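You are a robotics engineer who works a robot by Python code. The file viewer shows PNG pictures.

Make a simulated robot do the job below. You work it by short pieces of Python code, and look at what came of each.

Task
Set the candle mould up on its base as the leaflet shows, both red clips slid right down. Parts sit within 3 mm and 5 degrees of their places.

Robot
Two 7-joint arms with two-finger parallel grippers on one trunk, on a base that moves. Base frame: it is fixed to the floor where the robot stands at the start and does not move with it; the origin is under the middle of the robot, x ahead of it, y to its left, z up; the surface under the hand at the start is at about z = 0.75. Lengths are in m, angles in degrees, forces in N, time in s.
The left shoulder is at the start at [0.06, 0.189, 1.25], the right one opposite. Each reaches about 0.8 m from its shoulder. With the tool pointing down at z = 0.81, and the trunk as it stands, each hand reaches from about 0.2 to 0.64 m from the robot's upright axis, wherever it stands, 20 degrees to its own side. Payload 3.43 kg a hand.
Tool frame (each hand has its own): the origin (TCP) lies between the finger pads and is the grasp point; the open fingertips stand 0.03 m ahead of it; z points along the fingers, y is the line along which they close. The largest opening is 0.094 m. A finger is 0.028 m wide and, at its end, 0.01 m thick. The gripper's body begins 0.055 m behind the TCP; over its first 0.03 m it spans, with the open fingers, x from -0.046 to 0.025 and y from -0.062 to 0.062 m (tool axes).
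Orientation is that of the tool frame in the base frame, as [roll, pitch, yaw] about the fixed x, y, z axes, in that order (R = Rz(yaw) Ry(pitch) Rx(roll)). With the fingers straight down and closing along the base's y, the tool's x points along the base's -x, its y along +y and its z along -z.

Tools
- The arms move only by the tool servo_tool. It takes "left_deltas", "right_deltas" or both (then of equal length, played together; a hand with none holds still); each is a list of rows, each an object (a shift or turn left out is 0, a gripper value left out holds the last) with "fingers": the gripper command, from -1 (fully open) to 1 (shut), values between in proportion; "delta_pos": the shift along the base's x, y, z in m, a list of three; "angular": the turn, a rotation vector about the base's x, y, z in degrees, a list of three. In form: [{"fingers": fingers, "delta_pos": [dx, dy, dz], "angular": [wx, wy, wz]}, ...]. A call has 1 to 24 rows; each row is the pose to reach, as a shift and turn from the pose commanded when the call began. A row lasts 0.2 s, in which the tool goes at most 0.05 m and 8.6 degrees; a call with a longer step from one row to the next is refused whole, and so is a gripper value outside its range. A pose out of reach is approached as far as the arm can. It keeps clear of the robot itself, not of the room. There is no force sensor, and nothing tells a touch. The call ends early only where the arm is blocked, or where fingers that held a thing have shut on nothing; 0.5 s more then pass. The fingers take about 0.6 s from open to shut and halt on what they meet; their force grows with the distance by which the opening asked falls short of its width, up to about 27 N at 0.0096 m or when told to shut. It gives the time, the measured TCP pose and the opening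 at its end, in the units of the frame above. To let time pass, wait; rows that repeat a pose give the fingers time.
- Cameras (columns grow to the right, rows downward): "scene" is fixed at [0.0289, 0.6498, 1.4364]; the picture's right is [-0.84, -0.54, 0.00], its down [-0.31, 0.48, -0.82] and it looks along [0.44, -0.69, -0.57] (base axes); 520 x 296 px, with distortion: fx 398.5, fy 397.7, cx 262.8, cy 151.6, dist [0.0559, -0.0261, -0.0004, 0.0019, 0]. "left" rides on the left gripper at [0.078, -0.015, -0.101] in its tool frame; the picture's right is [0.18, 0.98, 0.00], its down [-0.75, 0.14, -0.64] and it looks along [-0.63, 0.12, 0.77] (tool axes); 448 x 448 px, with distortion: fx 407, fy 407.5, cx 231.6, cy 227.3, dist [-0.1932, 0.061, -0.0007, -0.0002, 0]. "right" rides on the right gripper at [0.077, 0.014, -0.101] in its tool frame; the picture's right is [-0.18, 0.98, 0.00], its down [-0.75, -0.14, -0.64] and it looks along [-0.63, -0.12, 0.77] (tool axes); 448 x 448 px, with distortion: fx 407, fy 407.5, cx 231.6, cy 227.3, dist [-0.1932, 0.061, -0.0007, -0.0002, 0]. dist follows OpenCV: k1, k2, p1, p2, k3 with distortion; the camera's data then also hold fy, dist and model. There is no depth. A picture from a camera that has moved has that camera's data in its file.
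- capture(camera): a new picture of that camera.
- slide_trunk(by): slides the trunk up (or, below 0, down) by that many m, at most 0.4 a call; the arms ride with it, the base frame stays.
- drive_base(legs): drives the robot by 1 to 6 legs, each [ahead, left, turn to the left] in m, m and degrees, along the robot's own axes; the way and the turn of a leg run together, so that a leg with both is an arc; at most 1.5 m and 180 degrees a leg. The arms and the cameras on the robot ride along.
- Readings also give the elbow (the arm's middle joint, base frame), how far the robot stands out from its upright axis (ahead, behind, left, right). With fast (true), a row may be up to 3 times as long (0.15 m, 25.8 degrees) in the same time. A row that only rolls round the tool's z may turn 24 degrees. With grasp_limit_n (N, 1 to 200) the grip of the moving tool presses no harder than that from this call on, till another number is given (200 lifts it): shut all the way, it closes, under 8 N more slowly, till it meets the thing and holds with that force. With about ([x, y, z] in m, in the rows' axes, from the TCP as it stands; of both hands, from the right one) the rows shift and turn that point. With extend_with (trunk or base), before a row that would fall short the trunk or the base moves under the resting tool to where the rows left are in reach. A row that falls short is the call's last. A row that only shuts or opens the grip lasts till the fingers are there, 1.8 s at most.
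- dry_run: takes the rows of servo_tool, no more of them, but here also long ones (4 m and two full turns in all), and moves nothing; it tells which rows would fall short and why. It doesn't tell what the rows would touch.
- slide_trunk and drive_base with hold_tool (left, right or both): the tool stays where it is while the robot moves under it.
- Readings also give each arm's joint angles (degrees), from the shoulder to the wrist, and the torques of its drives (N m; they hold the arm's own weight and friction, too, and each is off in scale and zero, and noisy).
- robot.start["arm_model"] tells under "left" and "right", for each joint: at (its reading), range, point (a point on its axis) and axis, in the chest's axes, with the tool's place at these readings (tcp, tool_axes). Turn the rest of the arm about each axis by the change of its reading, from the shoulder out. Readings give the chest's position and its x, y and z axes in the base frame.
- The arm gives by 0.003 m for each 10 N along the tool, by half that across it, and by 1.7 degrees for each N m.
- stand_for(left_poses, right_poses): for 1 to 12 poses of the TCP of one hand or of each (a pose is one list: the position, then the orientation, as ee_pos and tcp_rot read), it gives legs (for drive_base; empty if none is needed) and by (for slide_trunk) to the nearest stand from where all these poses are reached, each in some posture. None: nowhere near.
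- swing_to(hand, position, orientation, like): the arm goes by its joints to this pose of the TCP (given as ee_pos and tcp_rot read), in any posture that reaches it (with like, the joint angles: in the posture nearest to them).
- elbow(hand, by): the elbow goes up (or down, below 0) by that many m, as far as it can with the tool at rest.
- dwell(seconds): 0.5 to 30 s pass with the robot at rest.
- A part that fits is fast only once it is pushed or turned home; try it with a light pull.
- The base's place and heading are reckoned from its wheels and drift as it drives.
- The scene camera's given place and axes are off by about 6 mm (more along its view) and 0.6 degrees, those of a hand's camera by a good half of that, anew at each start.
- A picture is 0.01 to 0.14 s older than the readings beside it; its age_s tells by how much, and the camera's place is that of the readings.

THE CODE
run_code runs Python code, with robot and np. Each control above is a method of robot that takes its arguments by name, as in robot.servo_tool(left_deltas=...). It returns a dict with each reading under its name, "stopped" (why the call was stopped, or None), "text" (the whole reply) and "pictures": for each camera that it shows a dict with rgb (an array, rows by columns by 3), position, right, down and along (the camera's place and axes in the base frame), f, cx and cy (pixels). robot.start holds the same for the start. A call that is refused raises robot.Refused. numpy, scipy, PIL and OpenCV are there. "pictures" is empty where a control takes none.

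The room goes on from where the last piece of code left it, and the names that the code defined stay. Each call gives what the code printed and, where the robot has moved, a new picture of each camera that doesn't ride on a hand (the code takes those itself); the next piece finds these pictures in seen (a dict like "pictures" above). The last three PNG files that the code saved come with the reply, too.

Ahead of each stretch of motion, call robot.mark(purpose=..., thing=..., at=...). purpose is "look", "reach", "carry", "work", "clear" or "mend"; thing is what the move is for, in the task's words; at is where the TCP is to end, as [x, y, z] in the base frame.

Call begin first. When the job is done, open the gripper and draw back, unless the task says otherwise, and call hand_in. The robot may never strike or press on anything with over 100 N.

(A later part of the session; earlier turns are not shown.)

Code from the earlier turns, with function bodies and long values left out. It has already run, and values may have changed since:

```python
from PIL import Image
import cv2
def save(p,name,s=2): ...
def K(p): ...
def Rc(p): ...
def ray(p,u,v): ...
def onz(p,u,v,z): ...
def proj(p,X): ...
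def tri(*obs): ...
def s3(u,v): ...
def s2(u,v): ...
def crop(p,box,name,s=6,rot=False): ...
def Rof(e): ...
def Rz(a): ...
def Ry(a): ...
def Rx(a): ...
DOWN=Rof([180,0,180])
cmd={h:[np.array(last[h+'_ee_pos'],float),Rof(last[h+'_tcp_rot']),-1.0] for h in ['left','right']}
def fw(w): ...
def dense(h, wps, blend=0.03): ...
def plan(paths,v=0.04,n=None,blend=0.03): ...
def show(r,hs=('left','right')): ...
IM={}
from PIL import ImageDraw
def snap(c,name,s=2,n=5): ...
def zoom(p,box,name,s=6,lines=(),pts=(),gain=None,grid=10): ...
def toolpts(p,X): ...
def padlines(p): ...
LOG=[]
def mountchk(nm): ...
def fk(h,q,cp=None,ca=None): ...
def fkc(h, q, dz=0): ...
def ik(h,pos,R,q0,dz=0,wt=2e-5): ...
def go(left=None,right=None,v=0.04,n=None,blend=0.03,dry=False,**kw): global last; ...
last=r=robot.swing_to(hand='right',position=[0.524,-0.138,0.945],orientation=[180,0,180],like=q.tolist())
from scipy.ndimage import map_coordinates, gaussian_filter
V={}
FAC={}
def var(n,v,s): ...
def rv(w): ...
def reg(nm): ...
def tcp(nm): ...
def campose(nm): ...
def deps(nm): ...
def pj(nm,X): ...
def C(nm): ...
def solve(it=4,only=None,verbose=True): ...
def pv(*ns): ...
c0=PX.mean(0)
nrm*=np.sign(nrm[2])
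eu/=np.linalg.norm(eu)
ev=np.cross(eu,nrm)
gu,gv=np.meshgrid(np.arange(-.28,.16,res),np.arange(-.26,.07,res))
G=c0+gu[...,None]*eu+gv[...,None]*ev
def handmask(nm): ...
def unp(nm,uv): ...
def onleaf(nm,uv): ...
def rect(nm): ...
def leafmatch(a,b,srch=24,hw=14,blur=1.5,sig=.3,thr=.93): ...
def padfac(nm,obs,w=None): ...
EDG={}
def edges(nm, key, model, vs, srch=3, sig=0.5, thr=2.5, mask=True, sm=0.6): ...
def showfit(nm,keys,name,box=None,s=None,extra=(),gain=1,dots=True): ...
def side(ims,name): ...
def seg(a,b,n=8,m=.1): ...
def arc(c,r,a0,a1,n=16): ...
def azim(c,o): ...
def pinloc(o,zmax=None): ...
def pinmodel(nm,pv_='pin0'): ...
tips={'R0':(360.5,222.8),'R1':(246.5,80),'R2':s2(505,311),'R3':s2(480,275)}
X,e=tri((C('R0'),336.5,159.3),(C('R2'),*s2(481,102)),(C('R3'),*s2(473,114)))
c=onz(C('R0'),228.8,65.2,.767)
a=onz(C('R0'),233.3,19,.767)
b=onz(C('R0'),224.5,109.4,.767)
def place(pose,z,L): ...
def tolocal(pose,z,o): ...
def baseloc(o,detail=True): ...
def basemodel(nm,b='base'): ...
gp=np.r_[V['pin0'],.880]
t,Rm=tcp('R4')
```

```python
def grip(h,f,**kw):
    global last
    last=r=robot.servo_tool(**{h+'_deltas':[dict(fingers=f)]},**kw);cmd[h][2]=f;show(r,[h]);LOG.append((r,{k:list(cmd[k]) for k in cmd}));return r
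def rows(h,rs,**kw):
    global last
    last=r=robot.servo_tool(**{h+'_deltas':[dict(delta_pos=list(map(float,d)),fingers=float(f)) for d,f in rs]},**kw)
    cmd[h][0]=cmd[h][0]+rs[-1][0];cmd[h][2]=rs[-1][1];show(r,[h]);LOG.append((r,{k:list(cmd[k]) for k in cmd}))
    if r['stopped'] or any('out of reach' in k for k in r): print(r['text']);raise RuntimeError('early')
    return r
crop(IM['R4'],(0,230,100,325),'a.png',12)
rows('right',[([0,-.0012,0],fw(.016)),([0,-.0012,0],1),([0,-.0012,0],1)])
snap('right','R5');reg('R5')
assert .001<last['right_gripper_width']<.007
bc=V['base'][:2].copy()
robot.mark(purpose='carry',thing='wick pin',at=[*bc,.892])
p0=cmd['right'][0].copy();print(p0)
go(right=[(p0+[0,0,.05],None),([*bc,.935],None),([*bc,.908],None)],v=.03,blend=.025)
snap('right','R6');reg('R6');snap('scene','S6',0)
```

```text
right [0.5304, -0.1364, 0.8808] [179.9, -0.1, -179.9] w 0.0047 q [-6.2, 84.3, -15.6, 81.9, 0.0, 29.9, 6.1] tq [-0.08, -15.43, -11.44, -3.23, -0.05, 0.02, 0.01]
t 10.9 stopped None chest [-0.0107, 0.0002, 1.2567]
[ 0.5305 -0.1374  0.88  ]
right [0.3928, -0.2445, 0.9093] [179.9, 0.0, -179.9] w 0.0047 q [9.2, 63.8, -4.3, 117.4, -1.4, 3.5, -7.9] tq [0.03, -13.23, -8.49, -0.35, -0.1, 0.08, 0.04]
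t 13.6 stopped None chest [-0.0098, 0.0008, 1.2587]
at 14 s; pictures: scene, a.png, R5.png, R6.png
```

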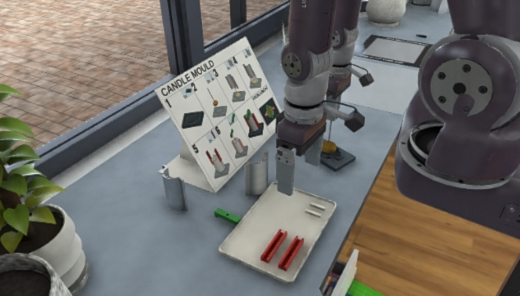

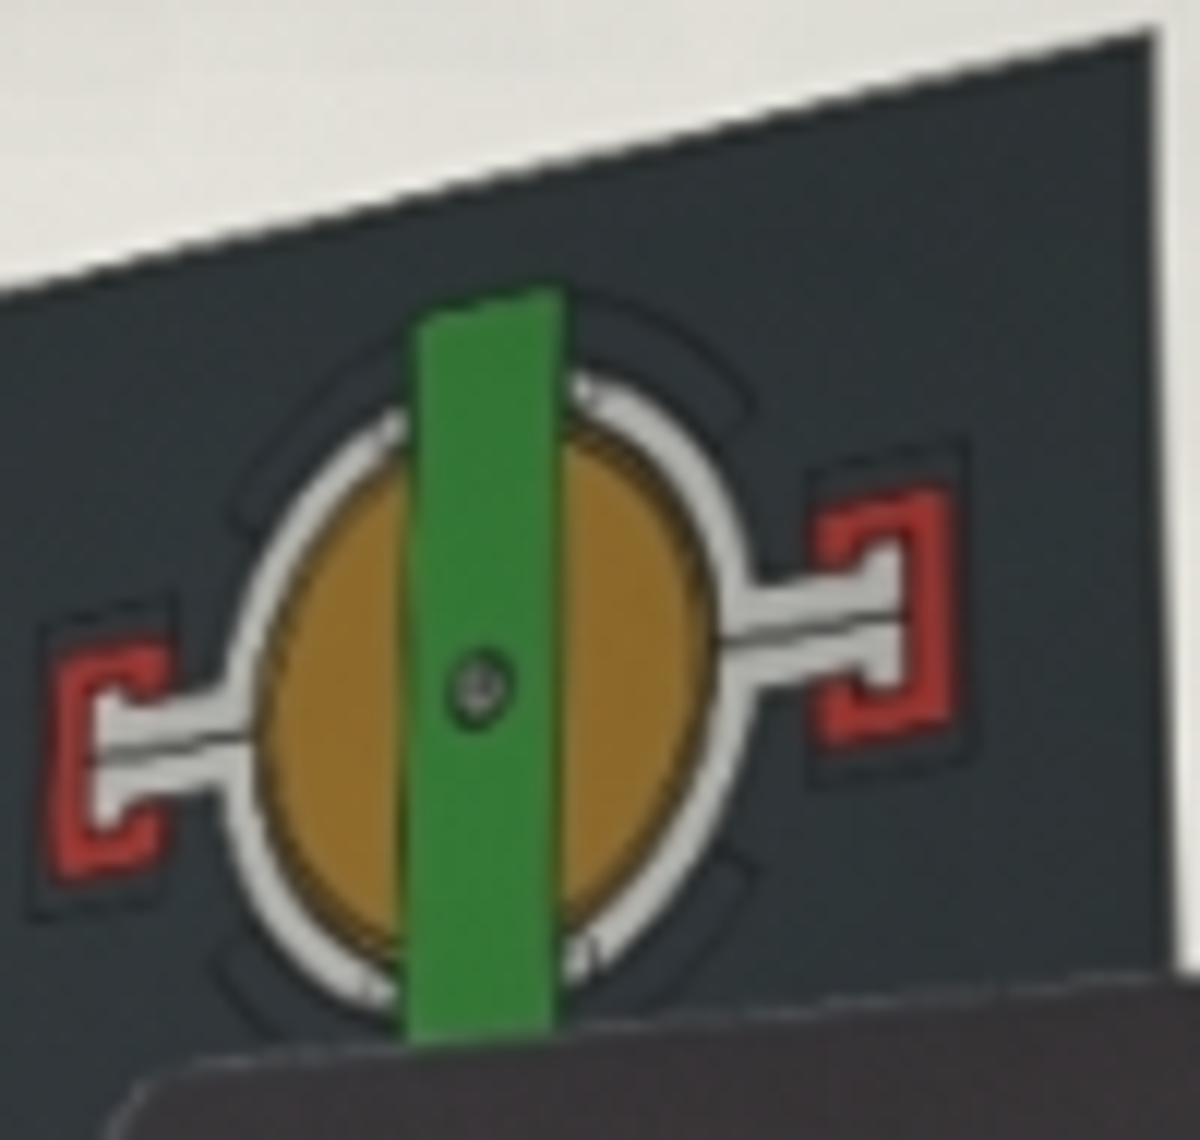

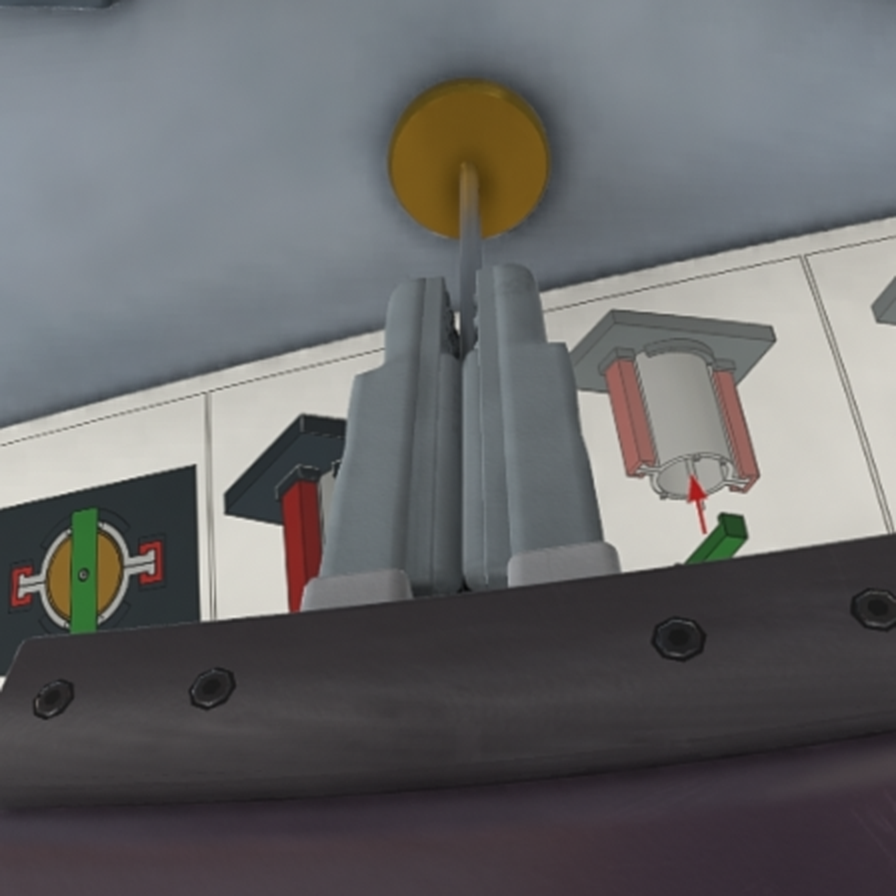

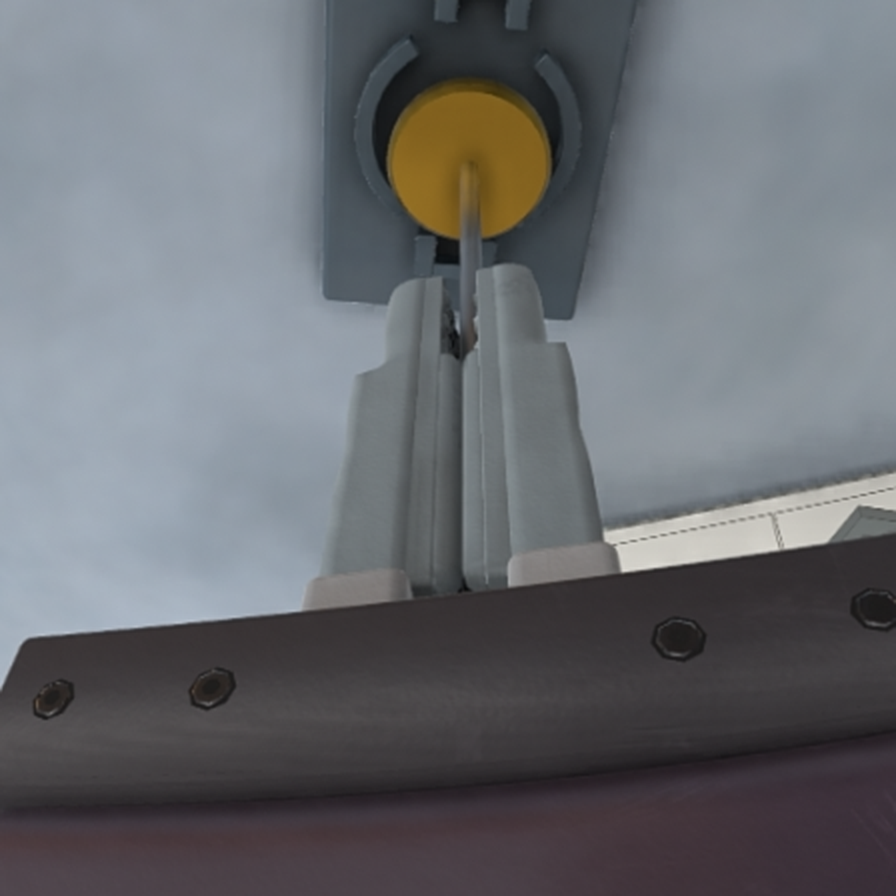

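```python
_hm=handmask;XM={}
def handmask(nm):
    m=_hm(nm)
    return m*XM['cur'] if 'cur' in XM else m
def edgesx(nm,key,model,vs,srch,keep,**kw):
    XM['cur']=keep.astype(np.uint8)
    try: edges(nm,key,model,vs,srch,**kw)
    finally: XM.pop('cur')
def dil(m,k): return cv2.dilate(m.astype(np.uint8),cv2.getStructuringElement(cv2.MORPH_ELLIPSE,(2*k+1,2*k+1)))>0
def yellow(nm):
    a=IM[nm]['rgb'].astype(int);return (a[...,0]-a[...,2]>15)&(a[...,1]-a[...,2]>10)
var('pinR',[.0232],[.001])
def pinloc(o,zmax=None):
    rd,hd,rp,hp=V['pinD'];a=azim([0,0],o);out=[arc([0,0,hd],rd,a-160,a-135,5),arc([0,0,hd],rd,a+135,a+160,5),arc([0,0,hd],rd,a-60,a+60,8),arc([0,0,0],V['pinR'][0],a-75,a+75,16)]
    for s in(-90,90):
        e=rp*np.array([np.cos(np.radians(a+s)),np.sin(np.radians(a+s)),0]);out.append(seg(e+[0,0,.03],e+[0,0,zmax or hp-.008],14,0))
    return out
var('pinH',[0,0,.1305],[.003,.003,.003])
def pinheld(nm):
    def f():
        t,Rm=tcp(nm);c=t+Rm@V['pinH'];return [c+x for x in pinloc(campose(nm)[0]-c)[:4]]
    return f
FAC['pinH']=(['pinH','zt','v_R5','pin0'],lambda:(tcp('R5')[0]+tcp('R5')[1]@V['pinH']-np.r_[V['pin0'],V['zt']])/[.0003,.0005,.0002])
leafmatch('R3','R4',srch=8);leafmatch('R1','R4',srch=8);leafmatch('R4','R5',srch=8)
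for sr in(3,1.5):
    for nm in['R0','R1','R2','R3','R4']: edges(nm,'pin',pinmodel(nm),['pin0','zt','pinD','pinR'],1.5)
    for nm in['R5','R6']: edges(nm,'pinH',pinheld(nm),['pinH','pinD','pinR'],sr)
    edgesx('R6','base',basemodel('R6'),['base','baseD','zt'],sr,~dil(yellow('R6'),3),thr=1.2)
    solve(3)
pv('base','baseD','zt','pinH','pinD','pinR','v_R6','m_right')
t,Rm=tcp('R6');c=t+Rm@V['pinH'];print(t,c,np.r_[V['base'][:2],V['zt']+V['baseD'][2]]-c)
showfit('R6',['base','pinH'],'a.png',box=(150,0,330,170),s=7)
zoom(IM['R6'],(160,0,310,150),'b.png',8,gain=1.2,grid=0)
```

```text
R3 R4 9
R1 R4 17
R4 R5 16
rms 0.5493666122259881 n 1106 params 107
rms 0.5430735695754453 n 1107 params 107
base [ 0.3911 -0.2443 -0.2857] +- [0.0006 0.0003 0.0021]
baseD [0.0654 0.0449 0.0111 0.0083 0.0289 0.0344 0.0068 0.0131 0.0336 0.0432 0.0483] +- [0.0002 0.0001 0.0006 0.0005 0.0001 0.0001 0.0001 0.0001 0.0002 0.0002 0.0002]
zt [0.7506] +- [0.001]
pinH [-0.0004 -0.0002  0.1301] +- [0.0005 0.0001 0.0009]
pinD [0.0222 0.0098 0.0024 0.131 ] +- [0.0001 0.0003 0.     0.0007]
pinR [0.0235] +- [0.0001]
v_R6 [ 0.4653 -0.0304 -0.5459 -0.0098 -0.0057 -0.0283] +- [0.3302 0.3167 0.3766 0.0729 0.0747 0.0708]
m_right [ 4.8648 -0.522  -4.7902 -0.0079 -0.2462  0.0892] +- [0.6401 0.2228 0.7883 0.0846 0.1293 0.0947]
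[ 0.3933 -0.2445  0.9094] [ 0.3938 -0.2446  0.7793] [-0.0027  0.0003 -0.0176]
at 14 s; pictures: a.png, b.png
```

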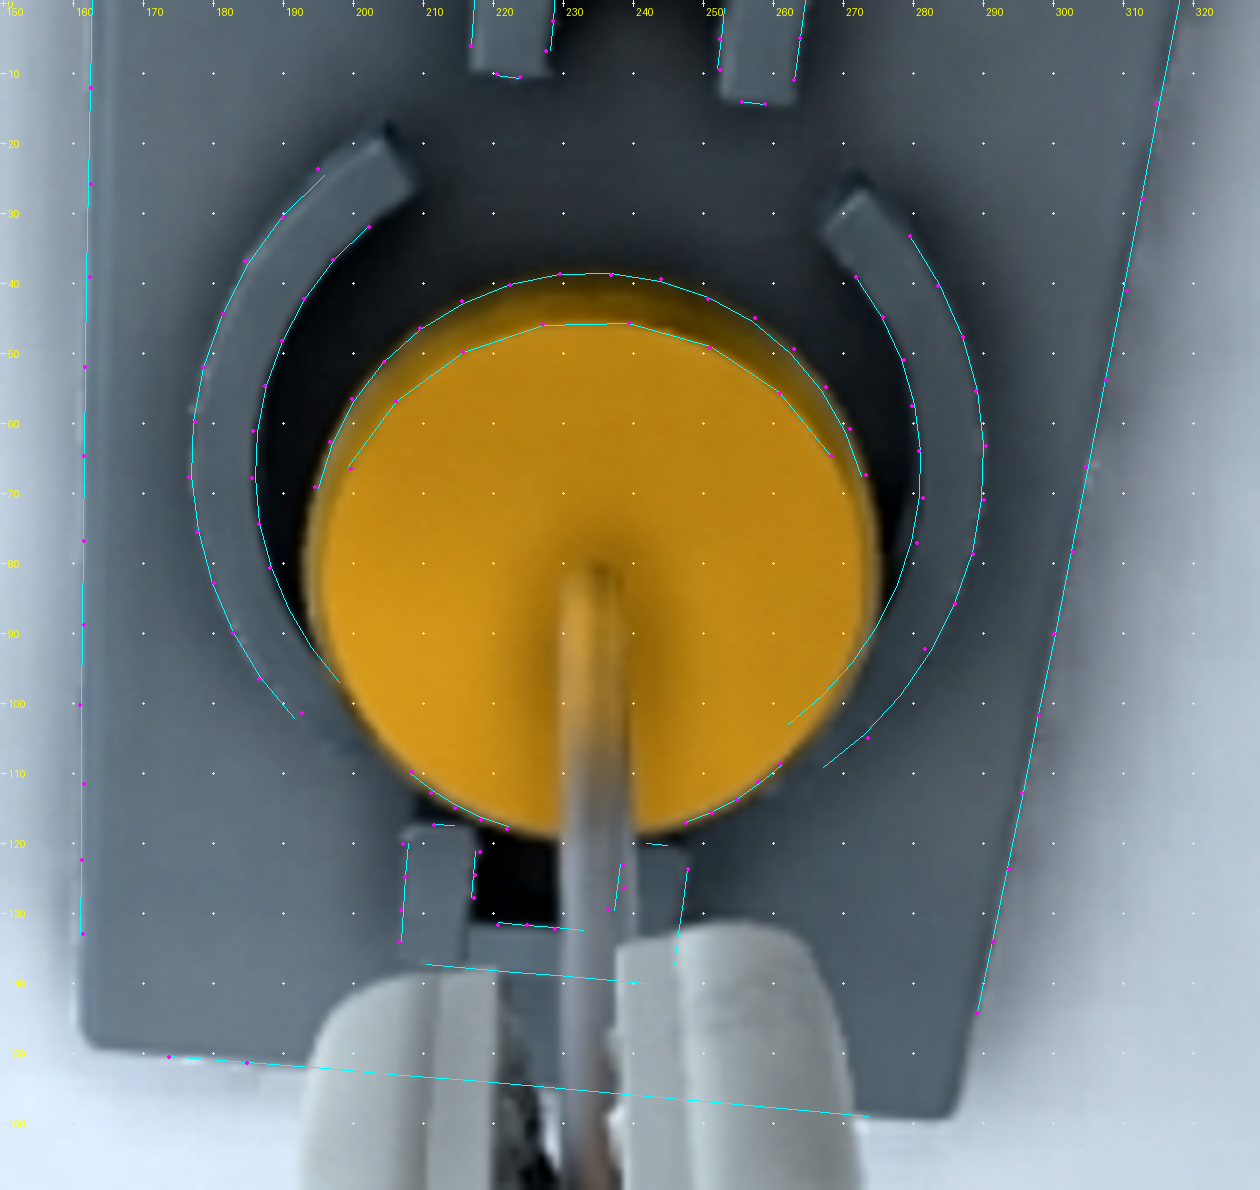

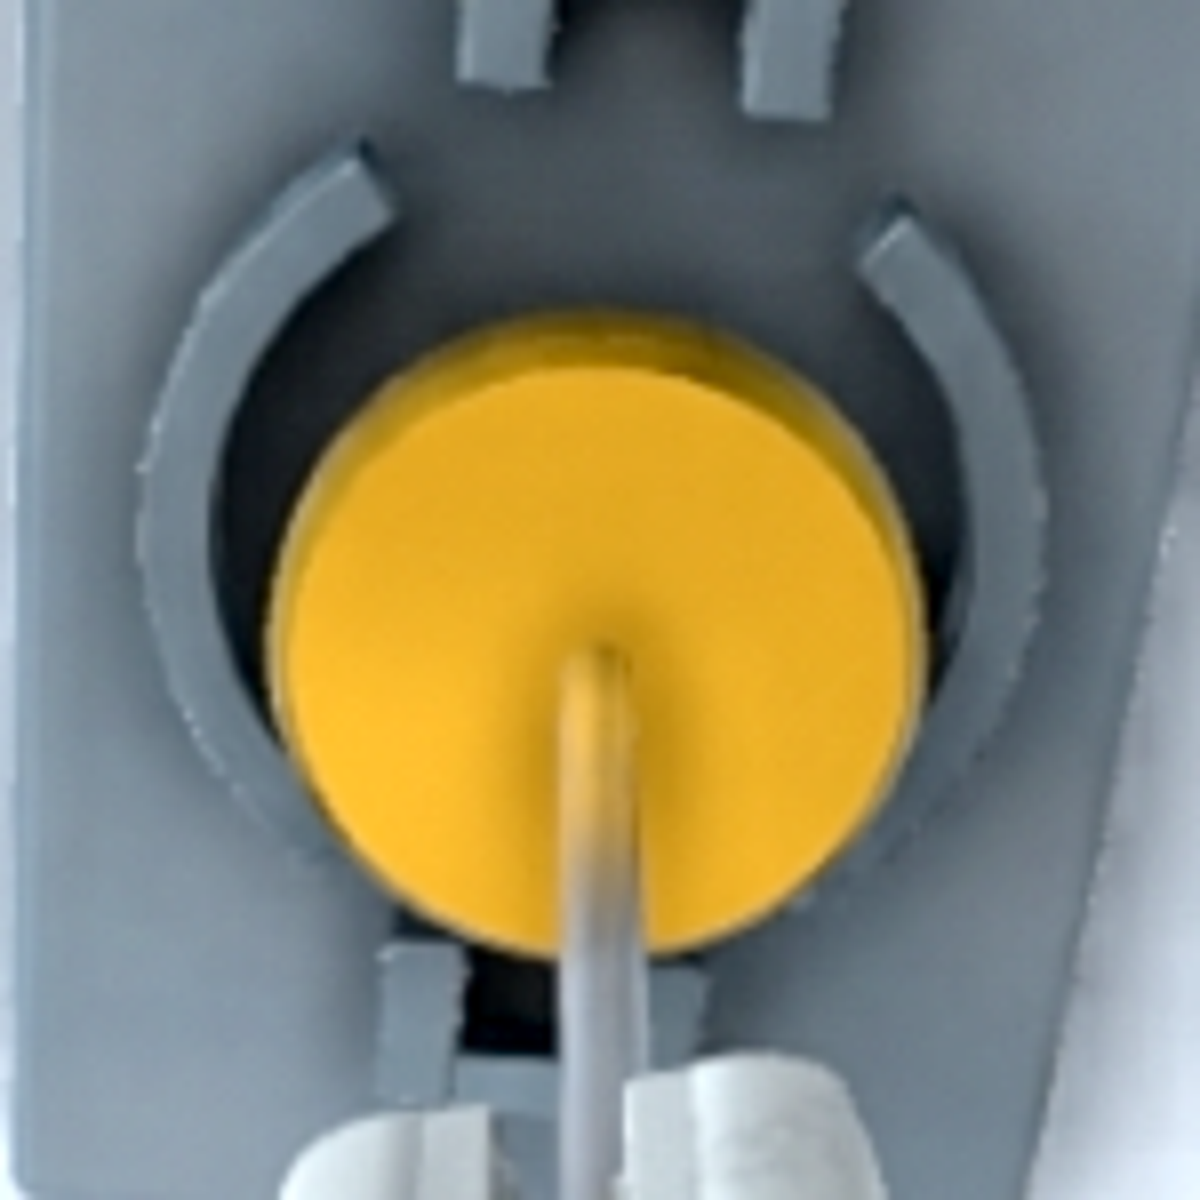

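```python
p0=cmd['right'][0].copy()
go(right=[(p0+[-.0027,.0003,-.007],),(p0+[-.0027,.0003,-.015],)],n=4,blend=.003)
snap('right','R7',0);reg('R7')
for sr in(3,1.5):
    edges('R7','pinH',pinheld('R7'),['pinH','pinD','pinR'],sr)
    k=~dil(yellow('R7'),3);k[:,226:242]=0
    edgesx('R7','base',basemodel('R7'),['base','baseD','zt'],sr,k,thr=1.2)
    solve(3)
pv('base','baseD','zt','pinH','v_R7')
t,Rm=tcp('R7');c=t+Rm@V['pinH'];dd=np.r_[V['base'][:2],V['zt']+V['baseD'][2]]-c;print(t,c,dd)
showfit('R7',['base','pinH'],'a.png',box=(150,0,330,180),s=7)
```

```text
right [0.3913, -0.2452, 0.8963] [179.9, 0.0, -180.0] w 0.0047 q [9.2, 65.8, -3.5, 115.8, -2.2, 2.4, -7.1] tq [-0.82, -11.34, -8.19, -0.86, -0.09, -0.09, 0.03]
t 14.6 stopped None chest [-0.0113, -0.0007, 1.2591]
rms 0.546538256121542 n 1235 params 113
rms 0.5361097168248898 n 1232 params 113
base [ 0.3912 -0.2443 -0.2859] +- [0.0006 0.0003 0.0019]
baseD [0.0654 0.0449 0.011  0.0081 0.0289 0.0343 0.0068 0.0131 0.0336 0.0432 0.0483] +- [0.0002 0.0001 0.0006 0.0005 0.0001 0.0001 0.0001 0.0001 0.0001 0.0002 0.0002]
zt [0.7508] +- [0.0009]
pinH [-0.0004 -0.0002  0.1299] +- [0.0005 0.0001 0.0009]
v_R7 [-0.1756 -0.0583 -0.0893 -0.0116  0.01    0.0151] +- [0.2987 0.2858 0.3301 0.0726 0.0744 0.0675]
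[ 0.3907 -0.2445  0.8963] [ 0.3911 -0.2446  0.7663] [ 0.0002  0.0003 -0.0045]
at 15 s; pictures: scene, a.png
```

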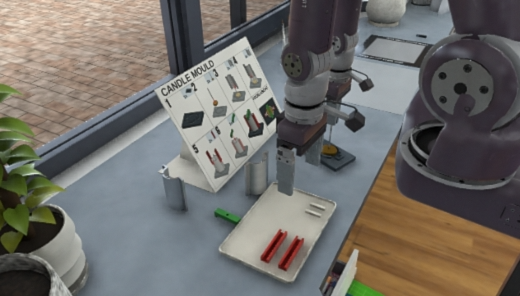

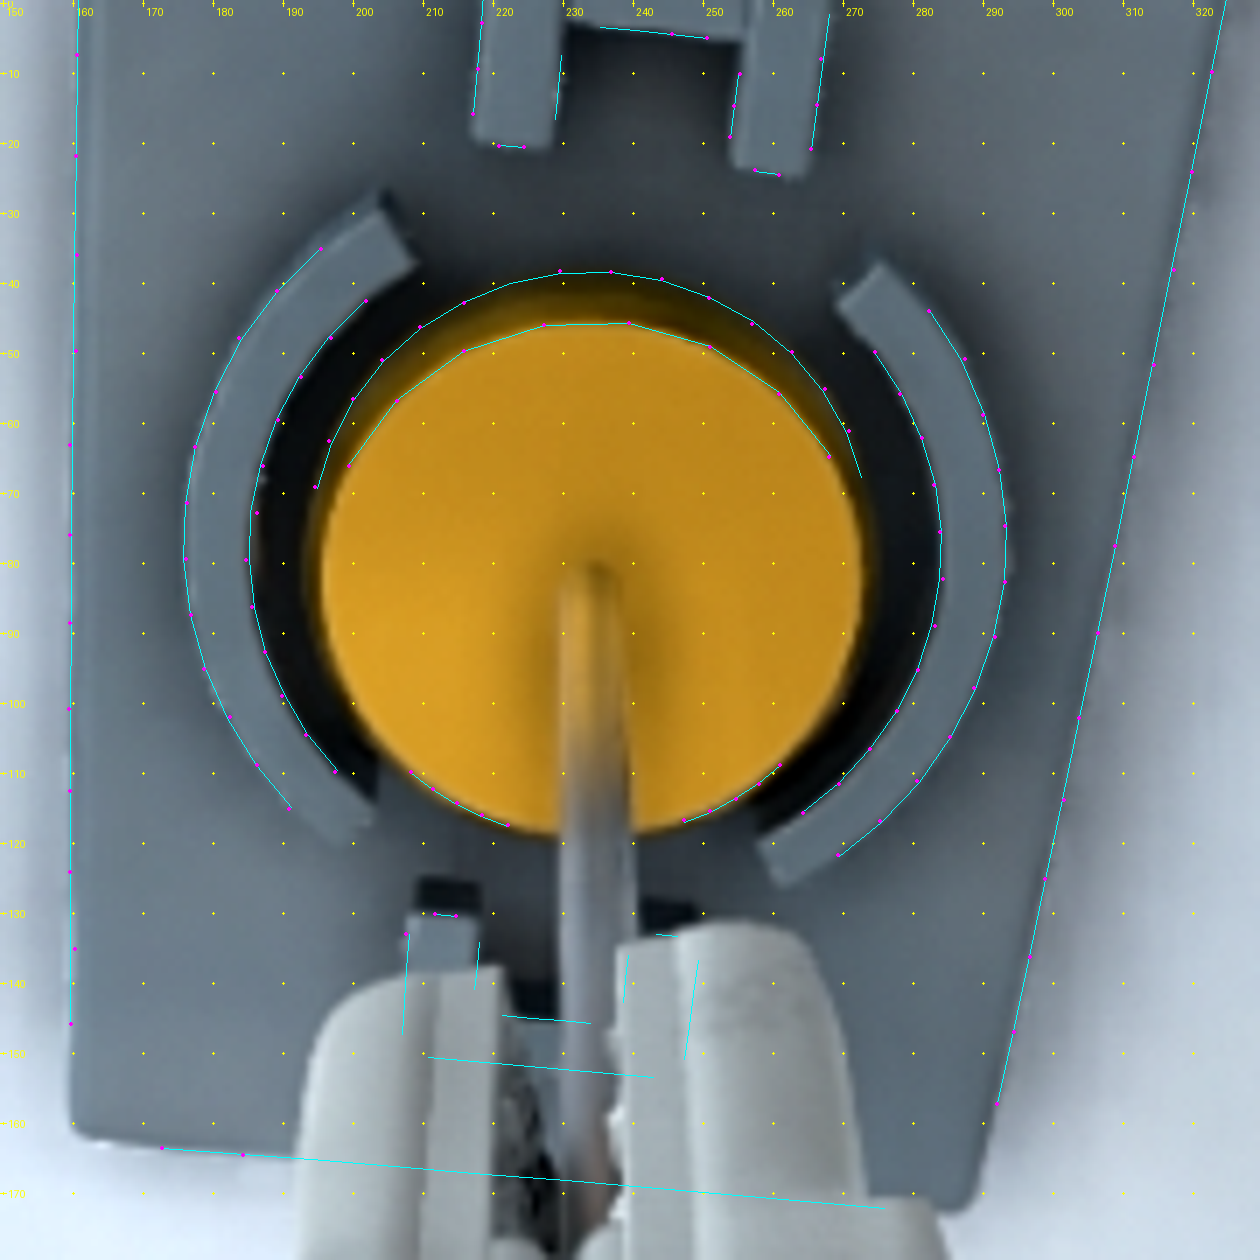

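```python
for r_,c_ in LOG:
    p,Rr=fk('right',r_['right_joint angles'],[0,0,1.259],r_['chest axes']);print(c_['right'][0],r_['right_ee_pos'],p,r_['chest position'],r_['trunk travel left (down, up)'],r_['chest axes'][0],r_['right_joint torques'])
snap('right','R7b',0);mountchk('R7');mountchk('R7b')
def flow(a,b,pts,win=21):
    g1=IM[a]['rgb'].astype(np.float32).mean(2);g2=IM[b]['rgb'].astype(np.float32).mean(2)
    hp=lambda g:np.clip(128+300*(np.log(gaussian_filter(g,.7)+5)-gaussian_filter(np.log(g+5),4)),0,255).astype(np.uint8)
    pts=np.array(pts,np.float32);q,st,er=cv2.calcOpticalFlowPyrLK(hp(g1),hp(g2),pts.reshape(-1,1,2),None,winSize=(win,win),maxLevel=2);return q[:,0]-pts
print(flow('R7','R7b',[[160,160],[288,170],[204,33],[222,20]]))
for nm in['R5','R6','R7']:
    a=IM[nm]['rgb'].astype(float);y=(a[...,0]-a[...,2])/(a.sum(2)+1);col=y[:,222:226].mean(1);print(nm,np.round(col[35:43],2),np.round(col[114:122],2))
print(last['text'])
X=place(V['base'],V['zt'][0],[np.array([[.0336,-.0131,z],[.0336,-.0068,z]]) for z in(.0191,.015,.011)])
zoom(IM['R7'],(195,115,235,150),'a.png',20,[pj('R7',x) for x in X],gain=1.5)
```

```text
[ 0.5305 -0.1362  0.88  ] [0.5296, -0.1353, 0.8803] [ 0.5471 -0.1358  0.875 ] [-0.0107, 0.0003, 1.2568] [-0.829, 0.161] [1.0, 0.0, 0.0078] [0.17, -15.44, -10.75, -2.42, 0.02, 0.03, -0.01]
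[ 0.5305 -0.1374  0.88  ] [0.5304, -0.1364, 0.8808] [ 0.5472 -0.1374  0.875 ] [-0.0107, 0.0002, 1.2567] [-0.829, 0.161] [1.0, 0.0, 0.0078] [-0.08, -15.43, -11.44, -3.23, -0.05, 0.02, 0.01]
[ 0.3928 -0.2441  0.908 ] [0.3928, -0.2445, 0.9093] [ 0.4107 -0.2445  0.9051] [-0.0098, 0.0008, 1.2587] [-0.829, 0.161] [1.0, 0.0, 0.008] [0.03, -13.23, -8.49, -0.35, -0.1, 0.08, 0.04]
[ 0.3901 -0.2438  0.893 ] [0.3913, -0.2452, 0.8963] [ 0.4096 -0.2444  0.8918] [-0.0113, -0.0007, 1.2591] [-0.829, 0.161] [1.0, -0.0001, 0.0088] [-0.82, -11.34, -8.19, -0.86, -0.09, -0.09, 0.03]
R7 [ 0.3913 -0.2452  0.8963] [ 0.313  -0.2294  0.9972] [ 0.0783  0.016  -0.1009] [-0.1847  0.9828  0.0019 -0.7536 -0.1405 -0.642  -0.6308 -0.12    0.7666]
R7b [ 0.3913 -0.2452  0.8963] [ 0.313  -0.2294  0.9972] [ 0.0783  0.016  -0.1009] [-0.1847  0.9828  0.0019 -0.7536 -0.1405 -0.642  -0.6308 -0.12    0.7666]
[[-0.0018 -0.0084]
 [ 0.0004 -0.0058]
 [-0.0006  0.0008]
 [ 0.0049  0.0056]]
R5 [-0.05 -0.04 -0.04 -0.03  0.02  0.1   0.2   0.27] [ 0.4   0.4   0.36  0.26  0.13  0.03 -0.02 -0.04]
R6 [-0.05 -0.05 -0.03 -0.01  0.07  0.16  0.25  0.31] [ 0.39  0.37  0.33  0.25  0.18  0.12  0.02 -0.03]
R7 [-0.05 -0.05 -0.05 -0.03  0.04  0.15  0.25  0.31] [ 0.38  0.38  0.34  0.28  0.24  0.09 -0.02 -0.06]
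time: 14.6
left_ee_pos: [0.2906, 0.1292, 0.9977]
left_tcp_rot: [179.9, 0.0, -180.0]
left_gripper_width: 0.0942
left_joint angles: [-13.7, 18.2, 37.9, 121.2, 2.9, 3.1, 10.9]
left_joint torques: [0.52, -8.79, -6.6, -2.02, -0.02, 0.13, -0.02]
left_elbow: [0.2544, 0.1411, 1.4691]
right_ee_pos: [0.3913, -0.2452, 0.8963]
right_tcp_rot: [179.9, 0.0, -180.0]
right_gripper_width: 0.0047
right_joint angles: [9.2, 65.8, -3.5, 115.8, -2.2, 2.4, -7.1]
right_joint torques: [-0.82, -11.34, -8.19, -0.86, -0.09, -0.09, 0.03]
right_elbow: [0.3562, -0.2387, 1.365]
right joints allow a turn about the tool's z of: [340.0, -320.0]
trunk travel left (down, up): [-0.829, 0.161]
robot x, y, heading: [0.0036, 0.0, 0.2]
stands out: [0.44, 0.232, 0.268, 0.293]
chest position: [-0.0113, -0.0007, 1.2591]
chest axes: [[1.0, -0.0001, 0.0088], [0.0001, 1.0, 0.0004], [-0.0088, -0.0004, 1.0]]
at 15 s; pictures: a.png
```

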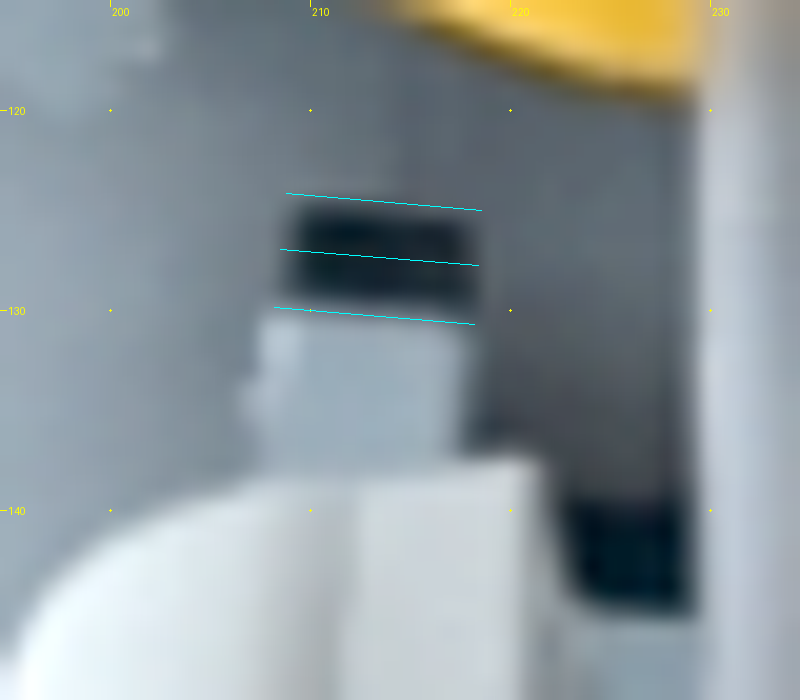

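```python
def rectz(nm,uvc,half=(.05,.05),res=.0001):
    a=V['leaf'];n=nrm-a[1]*eu-a[2]*ev;n/=np.linalg.norm(n);e1=np.cross([0,0,1],n);e1/=np.linalg.norm(e1);e2=np.cross(e1,n)
    c=onleaf(nm,np.array([uvc],float))[0];g1,g2=np.meshgrid(np.arange(-half[0],half[0],res),np.arange(-half[1],half[1],res))
    uv=pj(nm,(c+g1[...,None]*e1+g2[...,None]*e2).reshape(-1,3)).reshape(*g1.shape,2).astype(np.float32)
    o=cv2.remap(IM[nm]['rgb'],uv[...,0],uv[...,1],cv2.INTER_CUBIC);return Image.fromarray((255*(o/255.)**.65).astype(np.uint8))
rectz('R2',(206,182)).save('a.png');rectz('R4',(40,287.5),(.042,.03),.00006).save('b.png');rectz('R3',(292,265),(.015,.015),.00004).save('c.png')
```

```text
at 15 s; pictures: a.png, b.png, c.png
```

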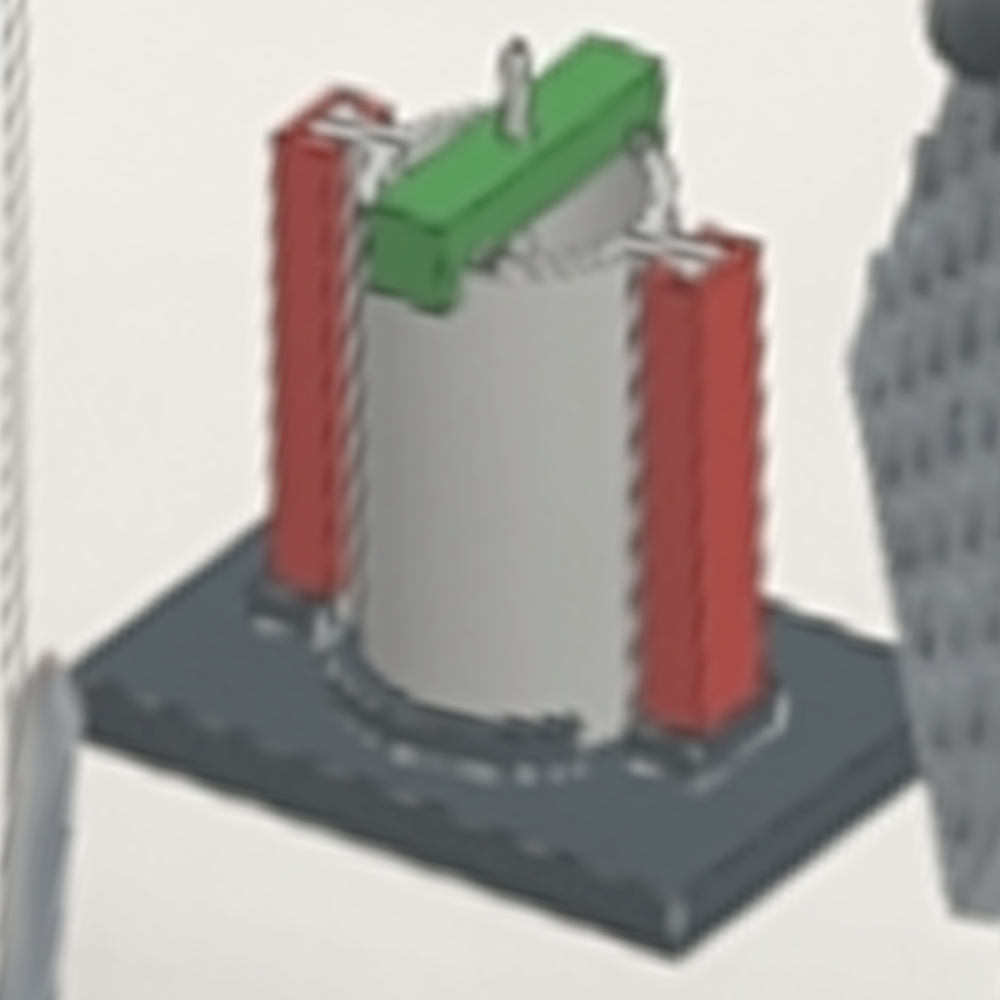

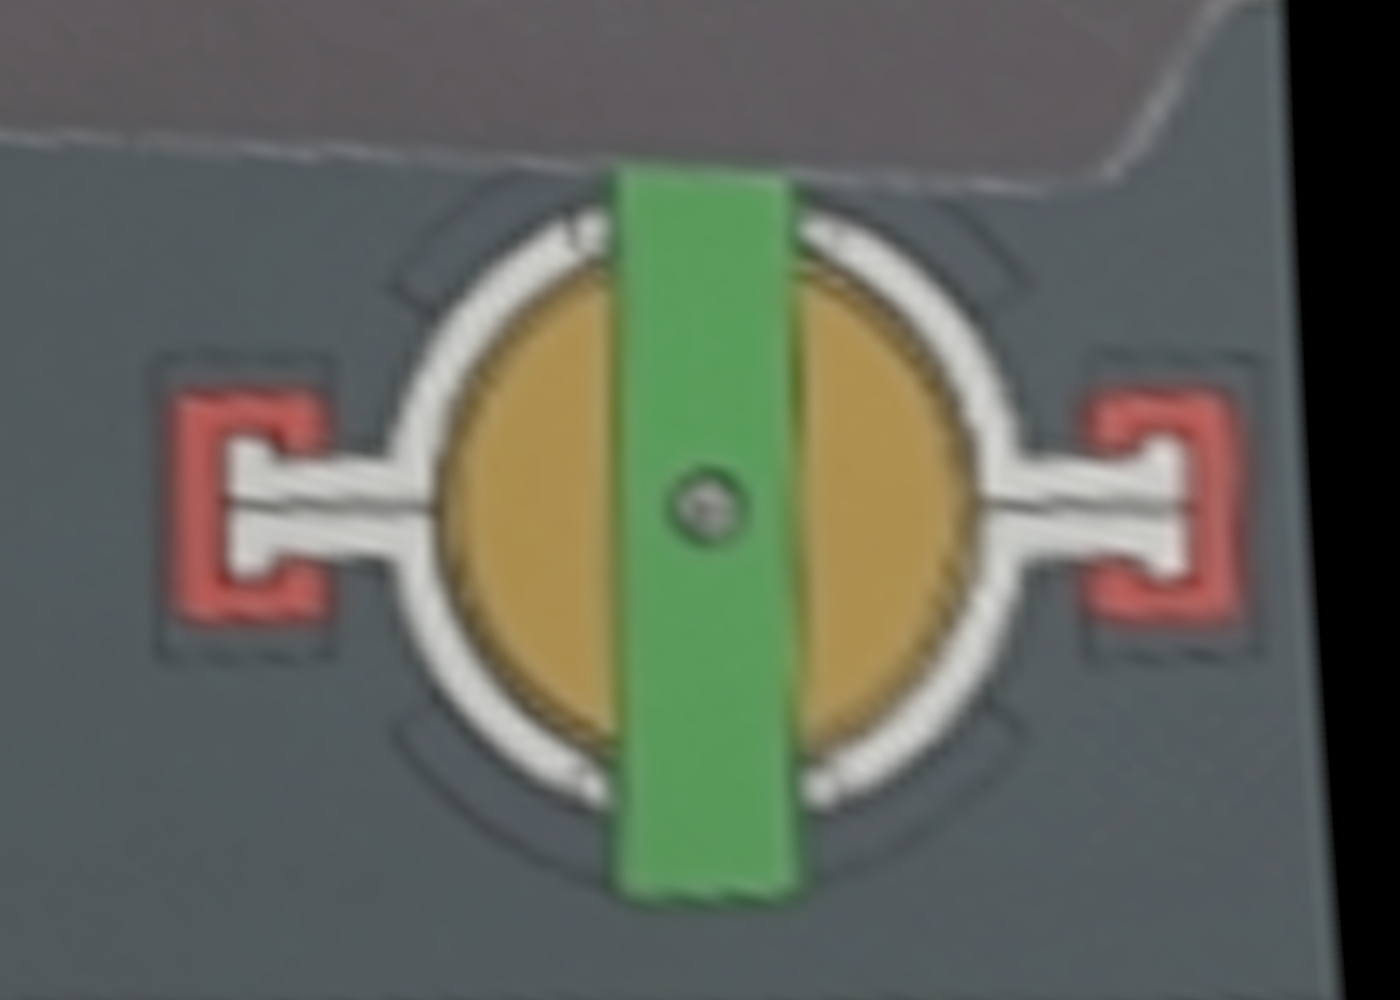

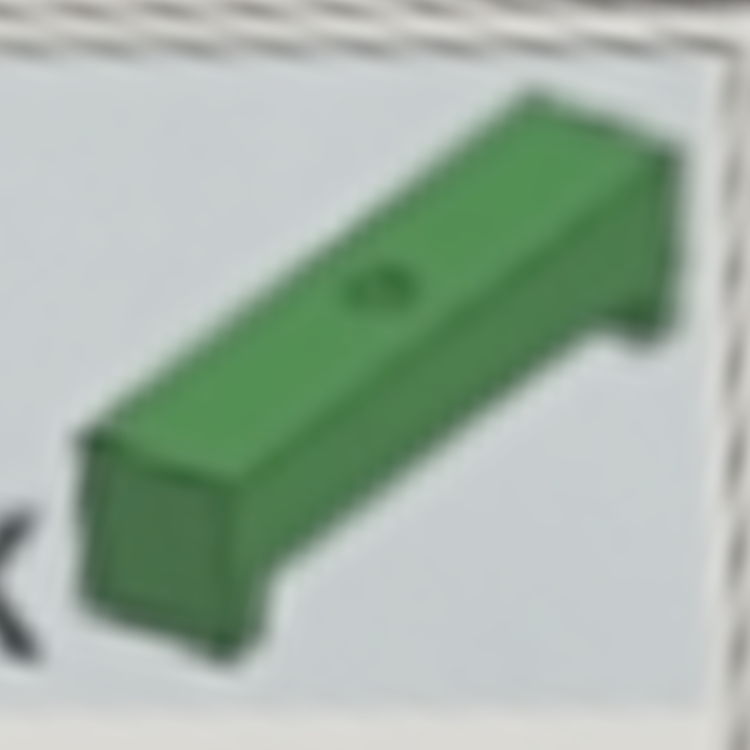

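```python
def TD(head,tilt=0):
    # tool down, its x (camera side) at this heading, fingers tilted away from the camera side
    return Rz(head-180)*Ry(-tilt)*DOWN
def hv(a): return np.array([np.cos(np.radians(a)),np.sin(np.radians(a)),0])
ba=np.degrees(V['base'][2]);bc=np.r_[V['base'][:2],0]
obs=bc+.16*hv(ba-90)+[0,0,.93]
robot.mark(purpose='clear',thing='wick pin',at=obs.tolist())
grip('right',fw(.03));snap('right','R8',0);reg('R8')
p0=cmd['right'][0].copy()
go(right=[(p0+[0,0,.055],None,fw(.07)),(obs,TD(ba-90,12),-1)],v=.04,blend=.025)
snap('right','R9');reg('R9');snap('scene','S9',0)
print(flow('R7','R8',[[160,160],[204,33],[222,20],[205,55],[262,55],[210,112]]))
a=zoom(IM['S1'],(150,155,200,220),'a.png',14,gain=1);b=zoom(IM['S0'],(235,140,280,205),'a.png',14,gain=1);side([a,b],'a.png')
zoom(IM['L3'],(170,260,250,325),'b.png',10,gain=1)
print(onz(C('R2'),380.6,35.5,.848),onz(C('R2'),410,35.7,.848))
```

```text
right [0.3909, -0.2438, 0.8929] [179.9, 0.0, -180.0] w 0.0295 q [9.2, 66.1, -3.4, 115.8, -1.8, 2.0, -7.4] tq [0.08, -12.69, -7.86, 0.02, 0.04, 0.05, -0.02]
t 15.3 stopped None chest [-0.0105, -0.0005, 1.2579]
right [0.3463, -0.3993, 0.9312] [179.9, 12.3, -106.2] w 0.0918 q [41.4, 39.3, 40.0, 82.9, 25.1, 25.6, -138.6] tq [-0.32, -12.17, -9.72, -1.55, 0.03, 0.14, 0.01]
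t 18.8 stopped None chest [-0.0107, -0.0021, 1.2583]
[[-2.2365  0.6008]
 [-0.8779  1.4189]
 [-1.1851  1.5133]
 [-0.651   1.2621]
 [ 0.6184  2.4502]
 [-0.5173  2.2268]]
[ 0.4832 -0.0512  0.848 ] [ 0.4858 -0.0331  0.848 ]
at 19 s; pictures: scene, R9.png, a.png, b.png
```

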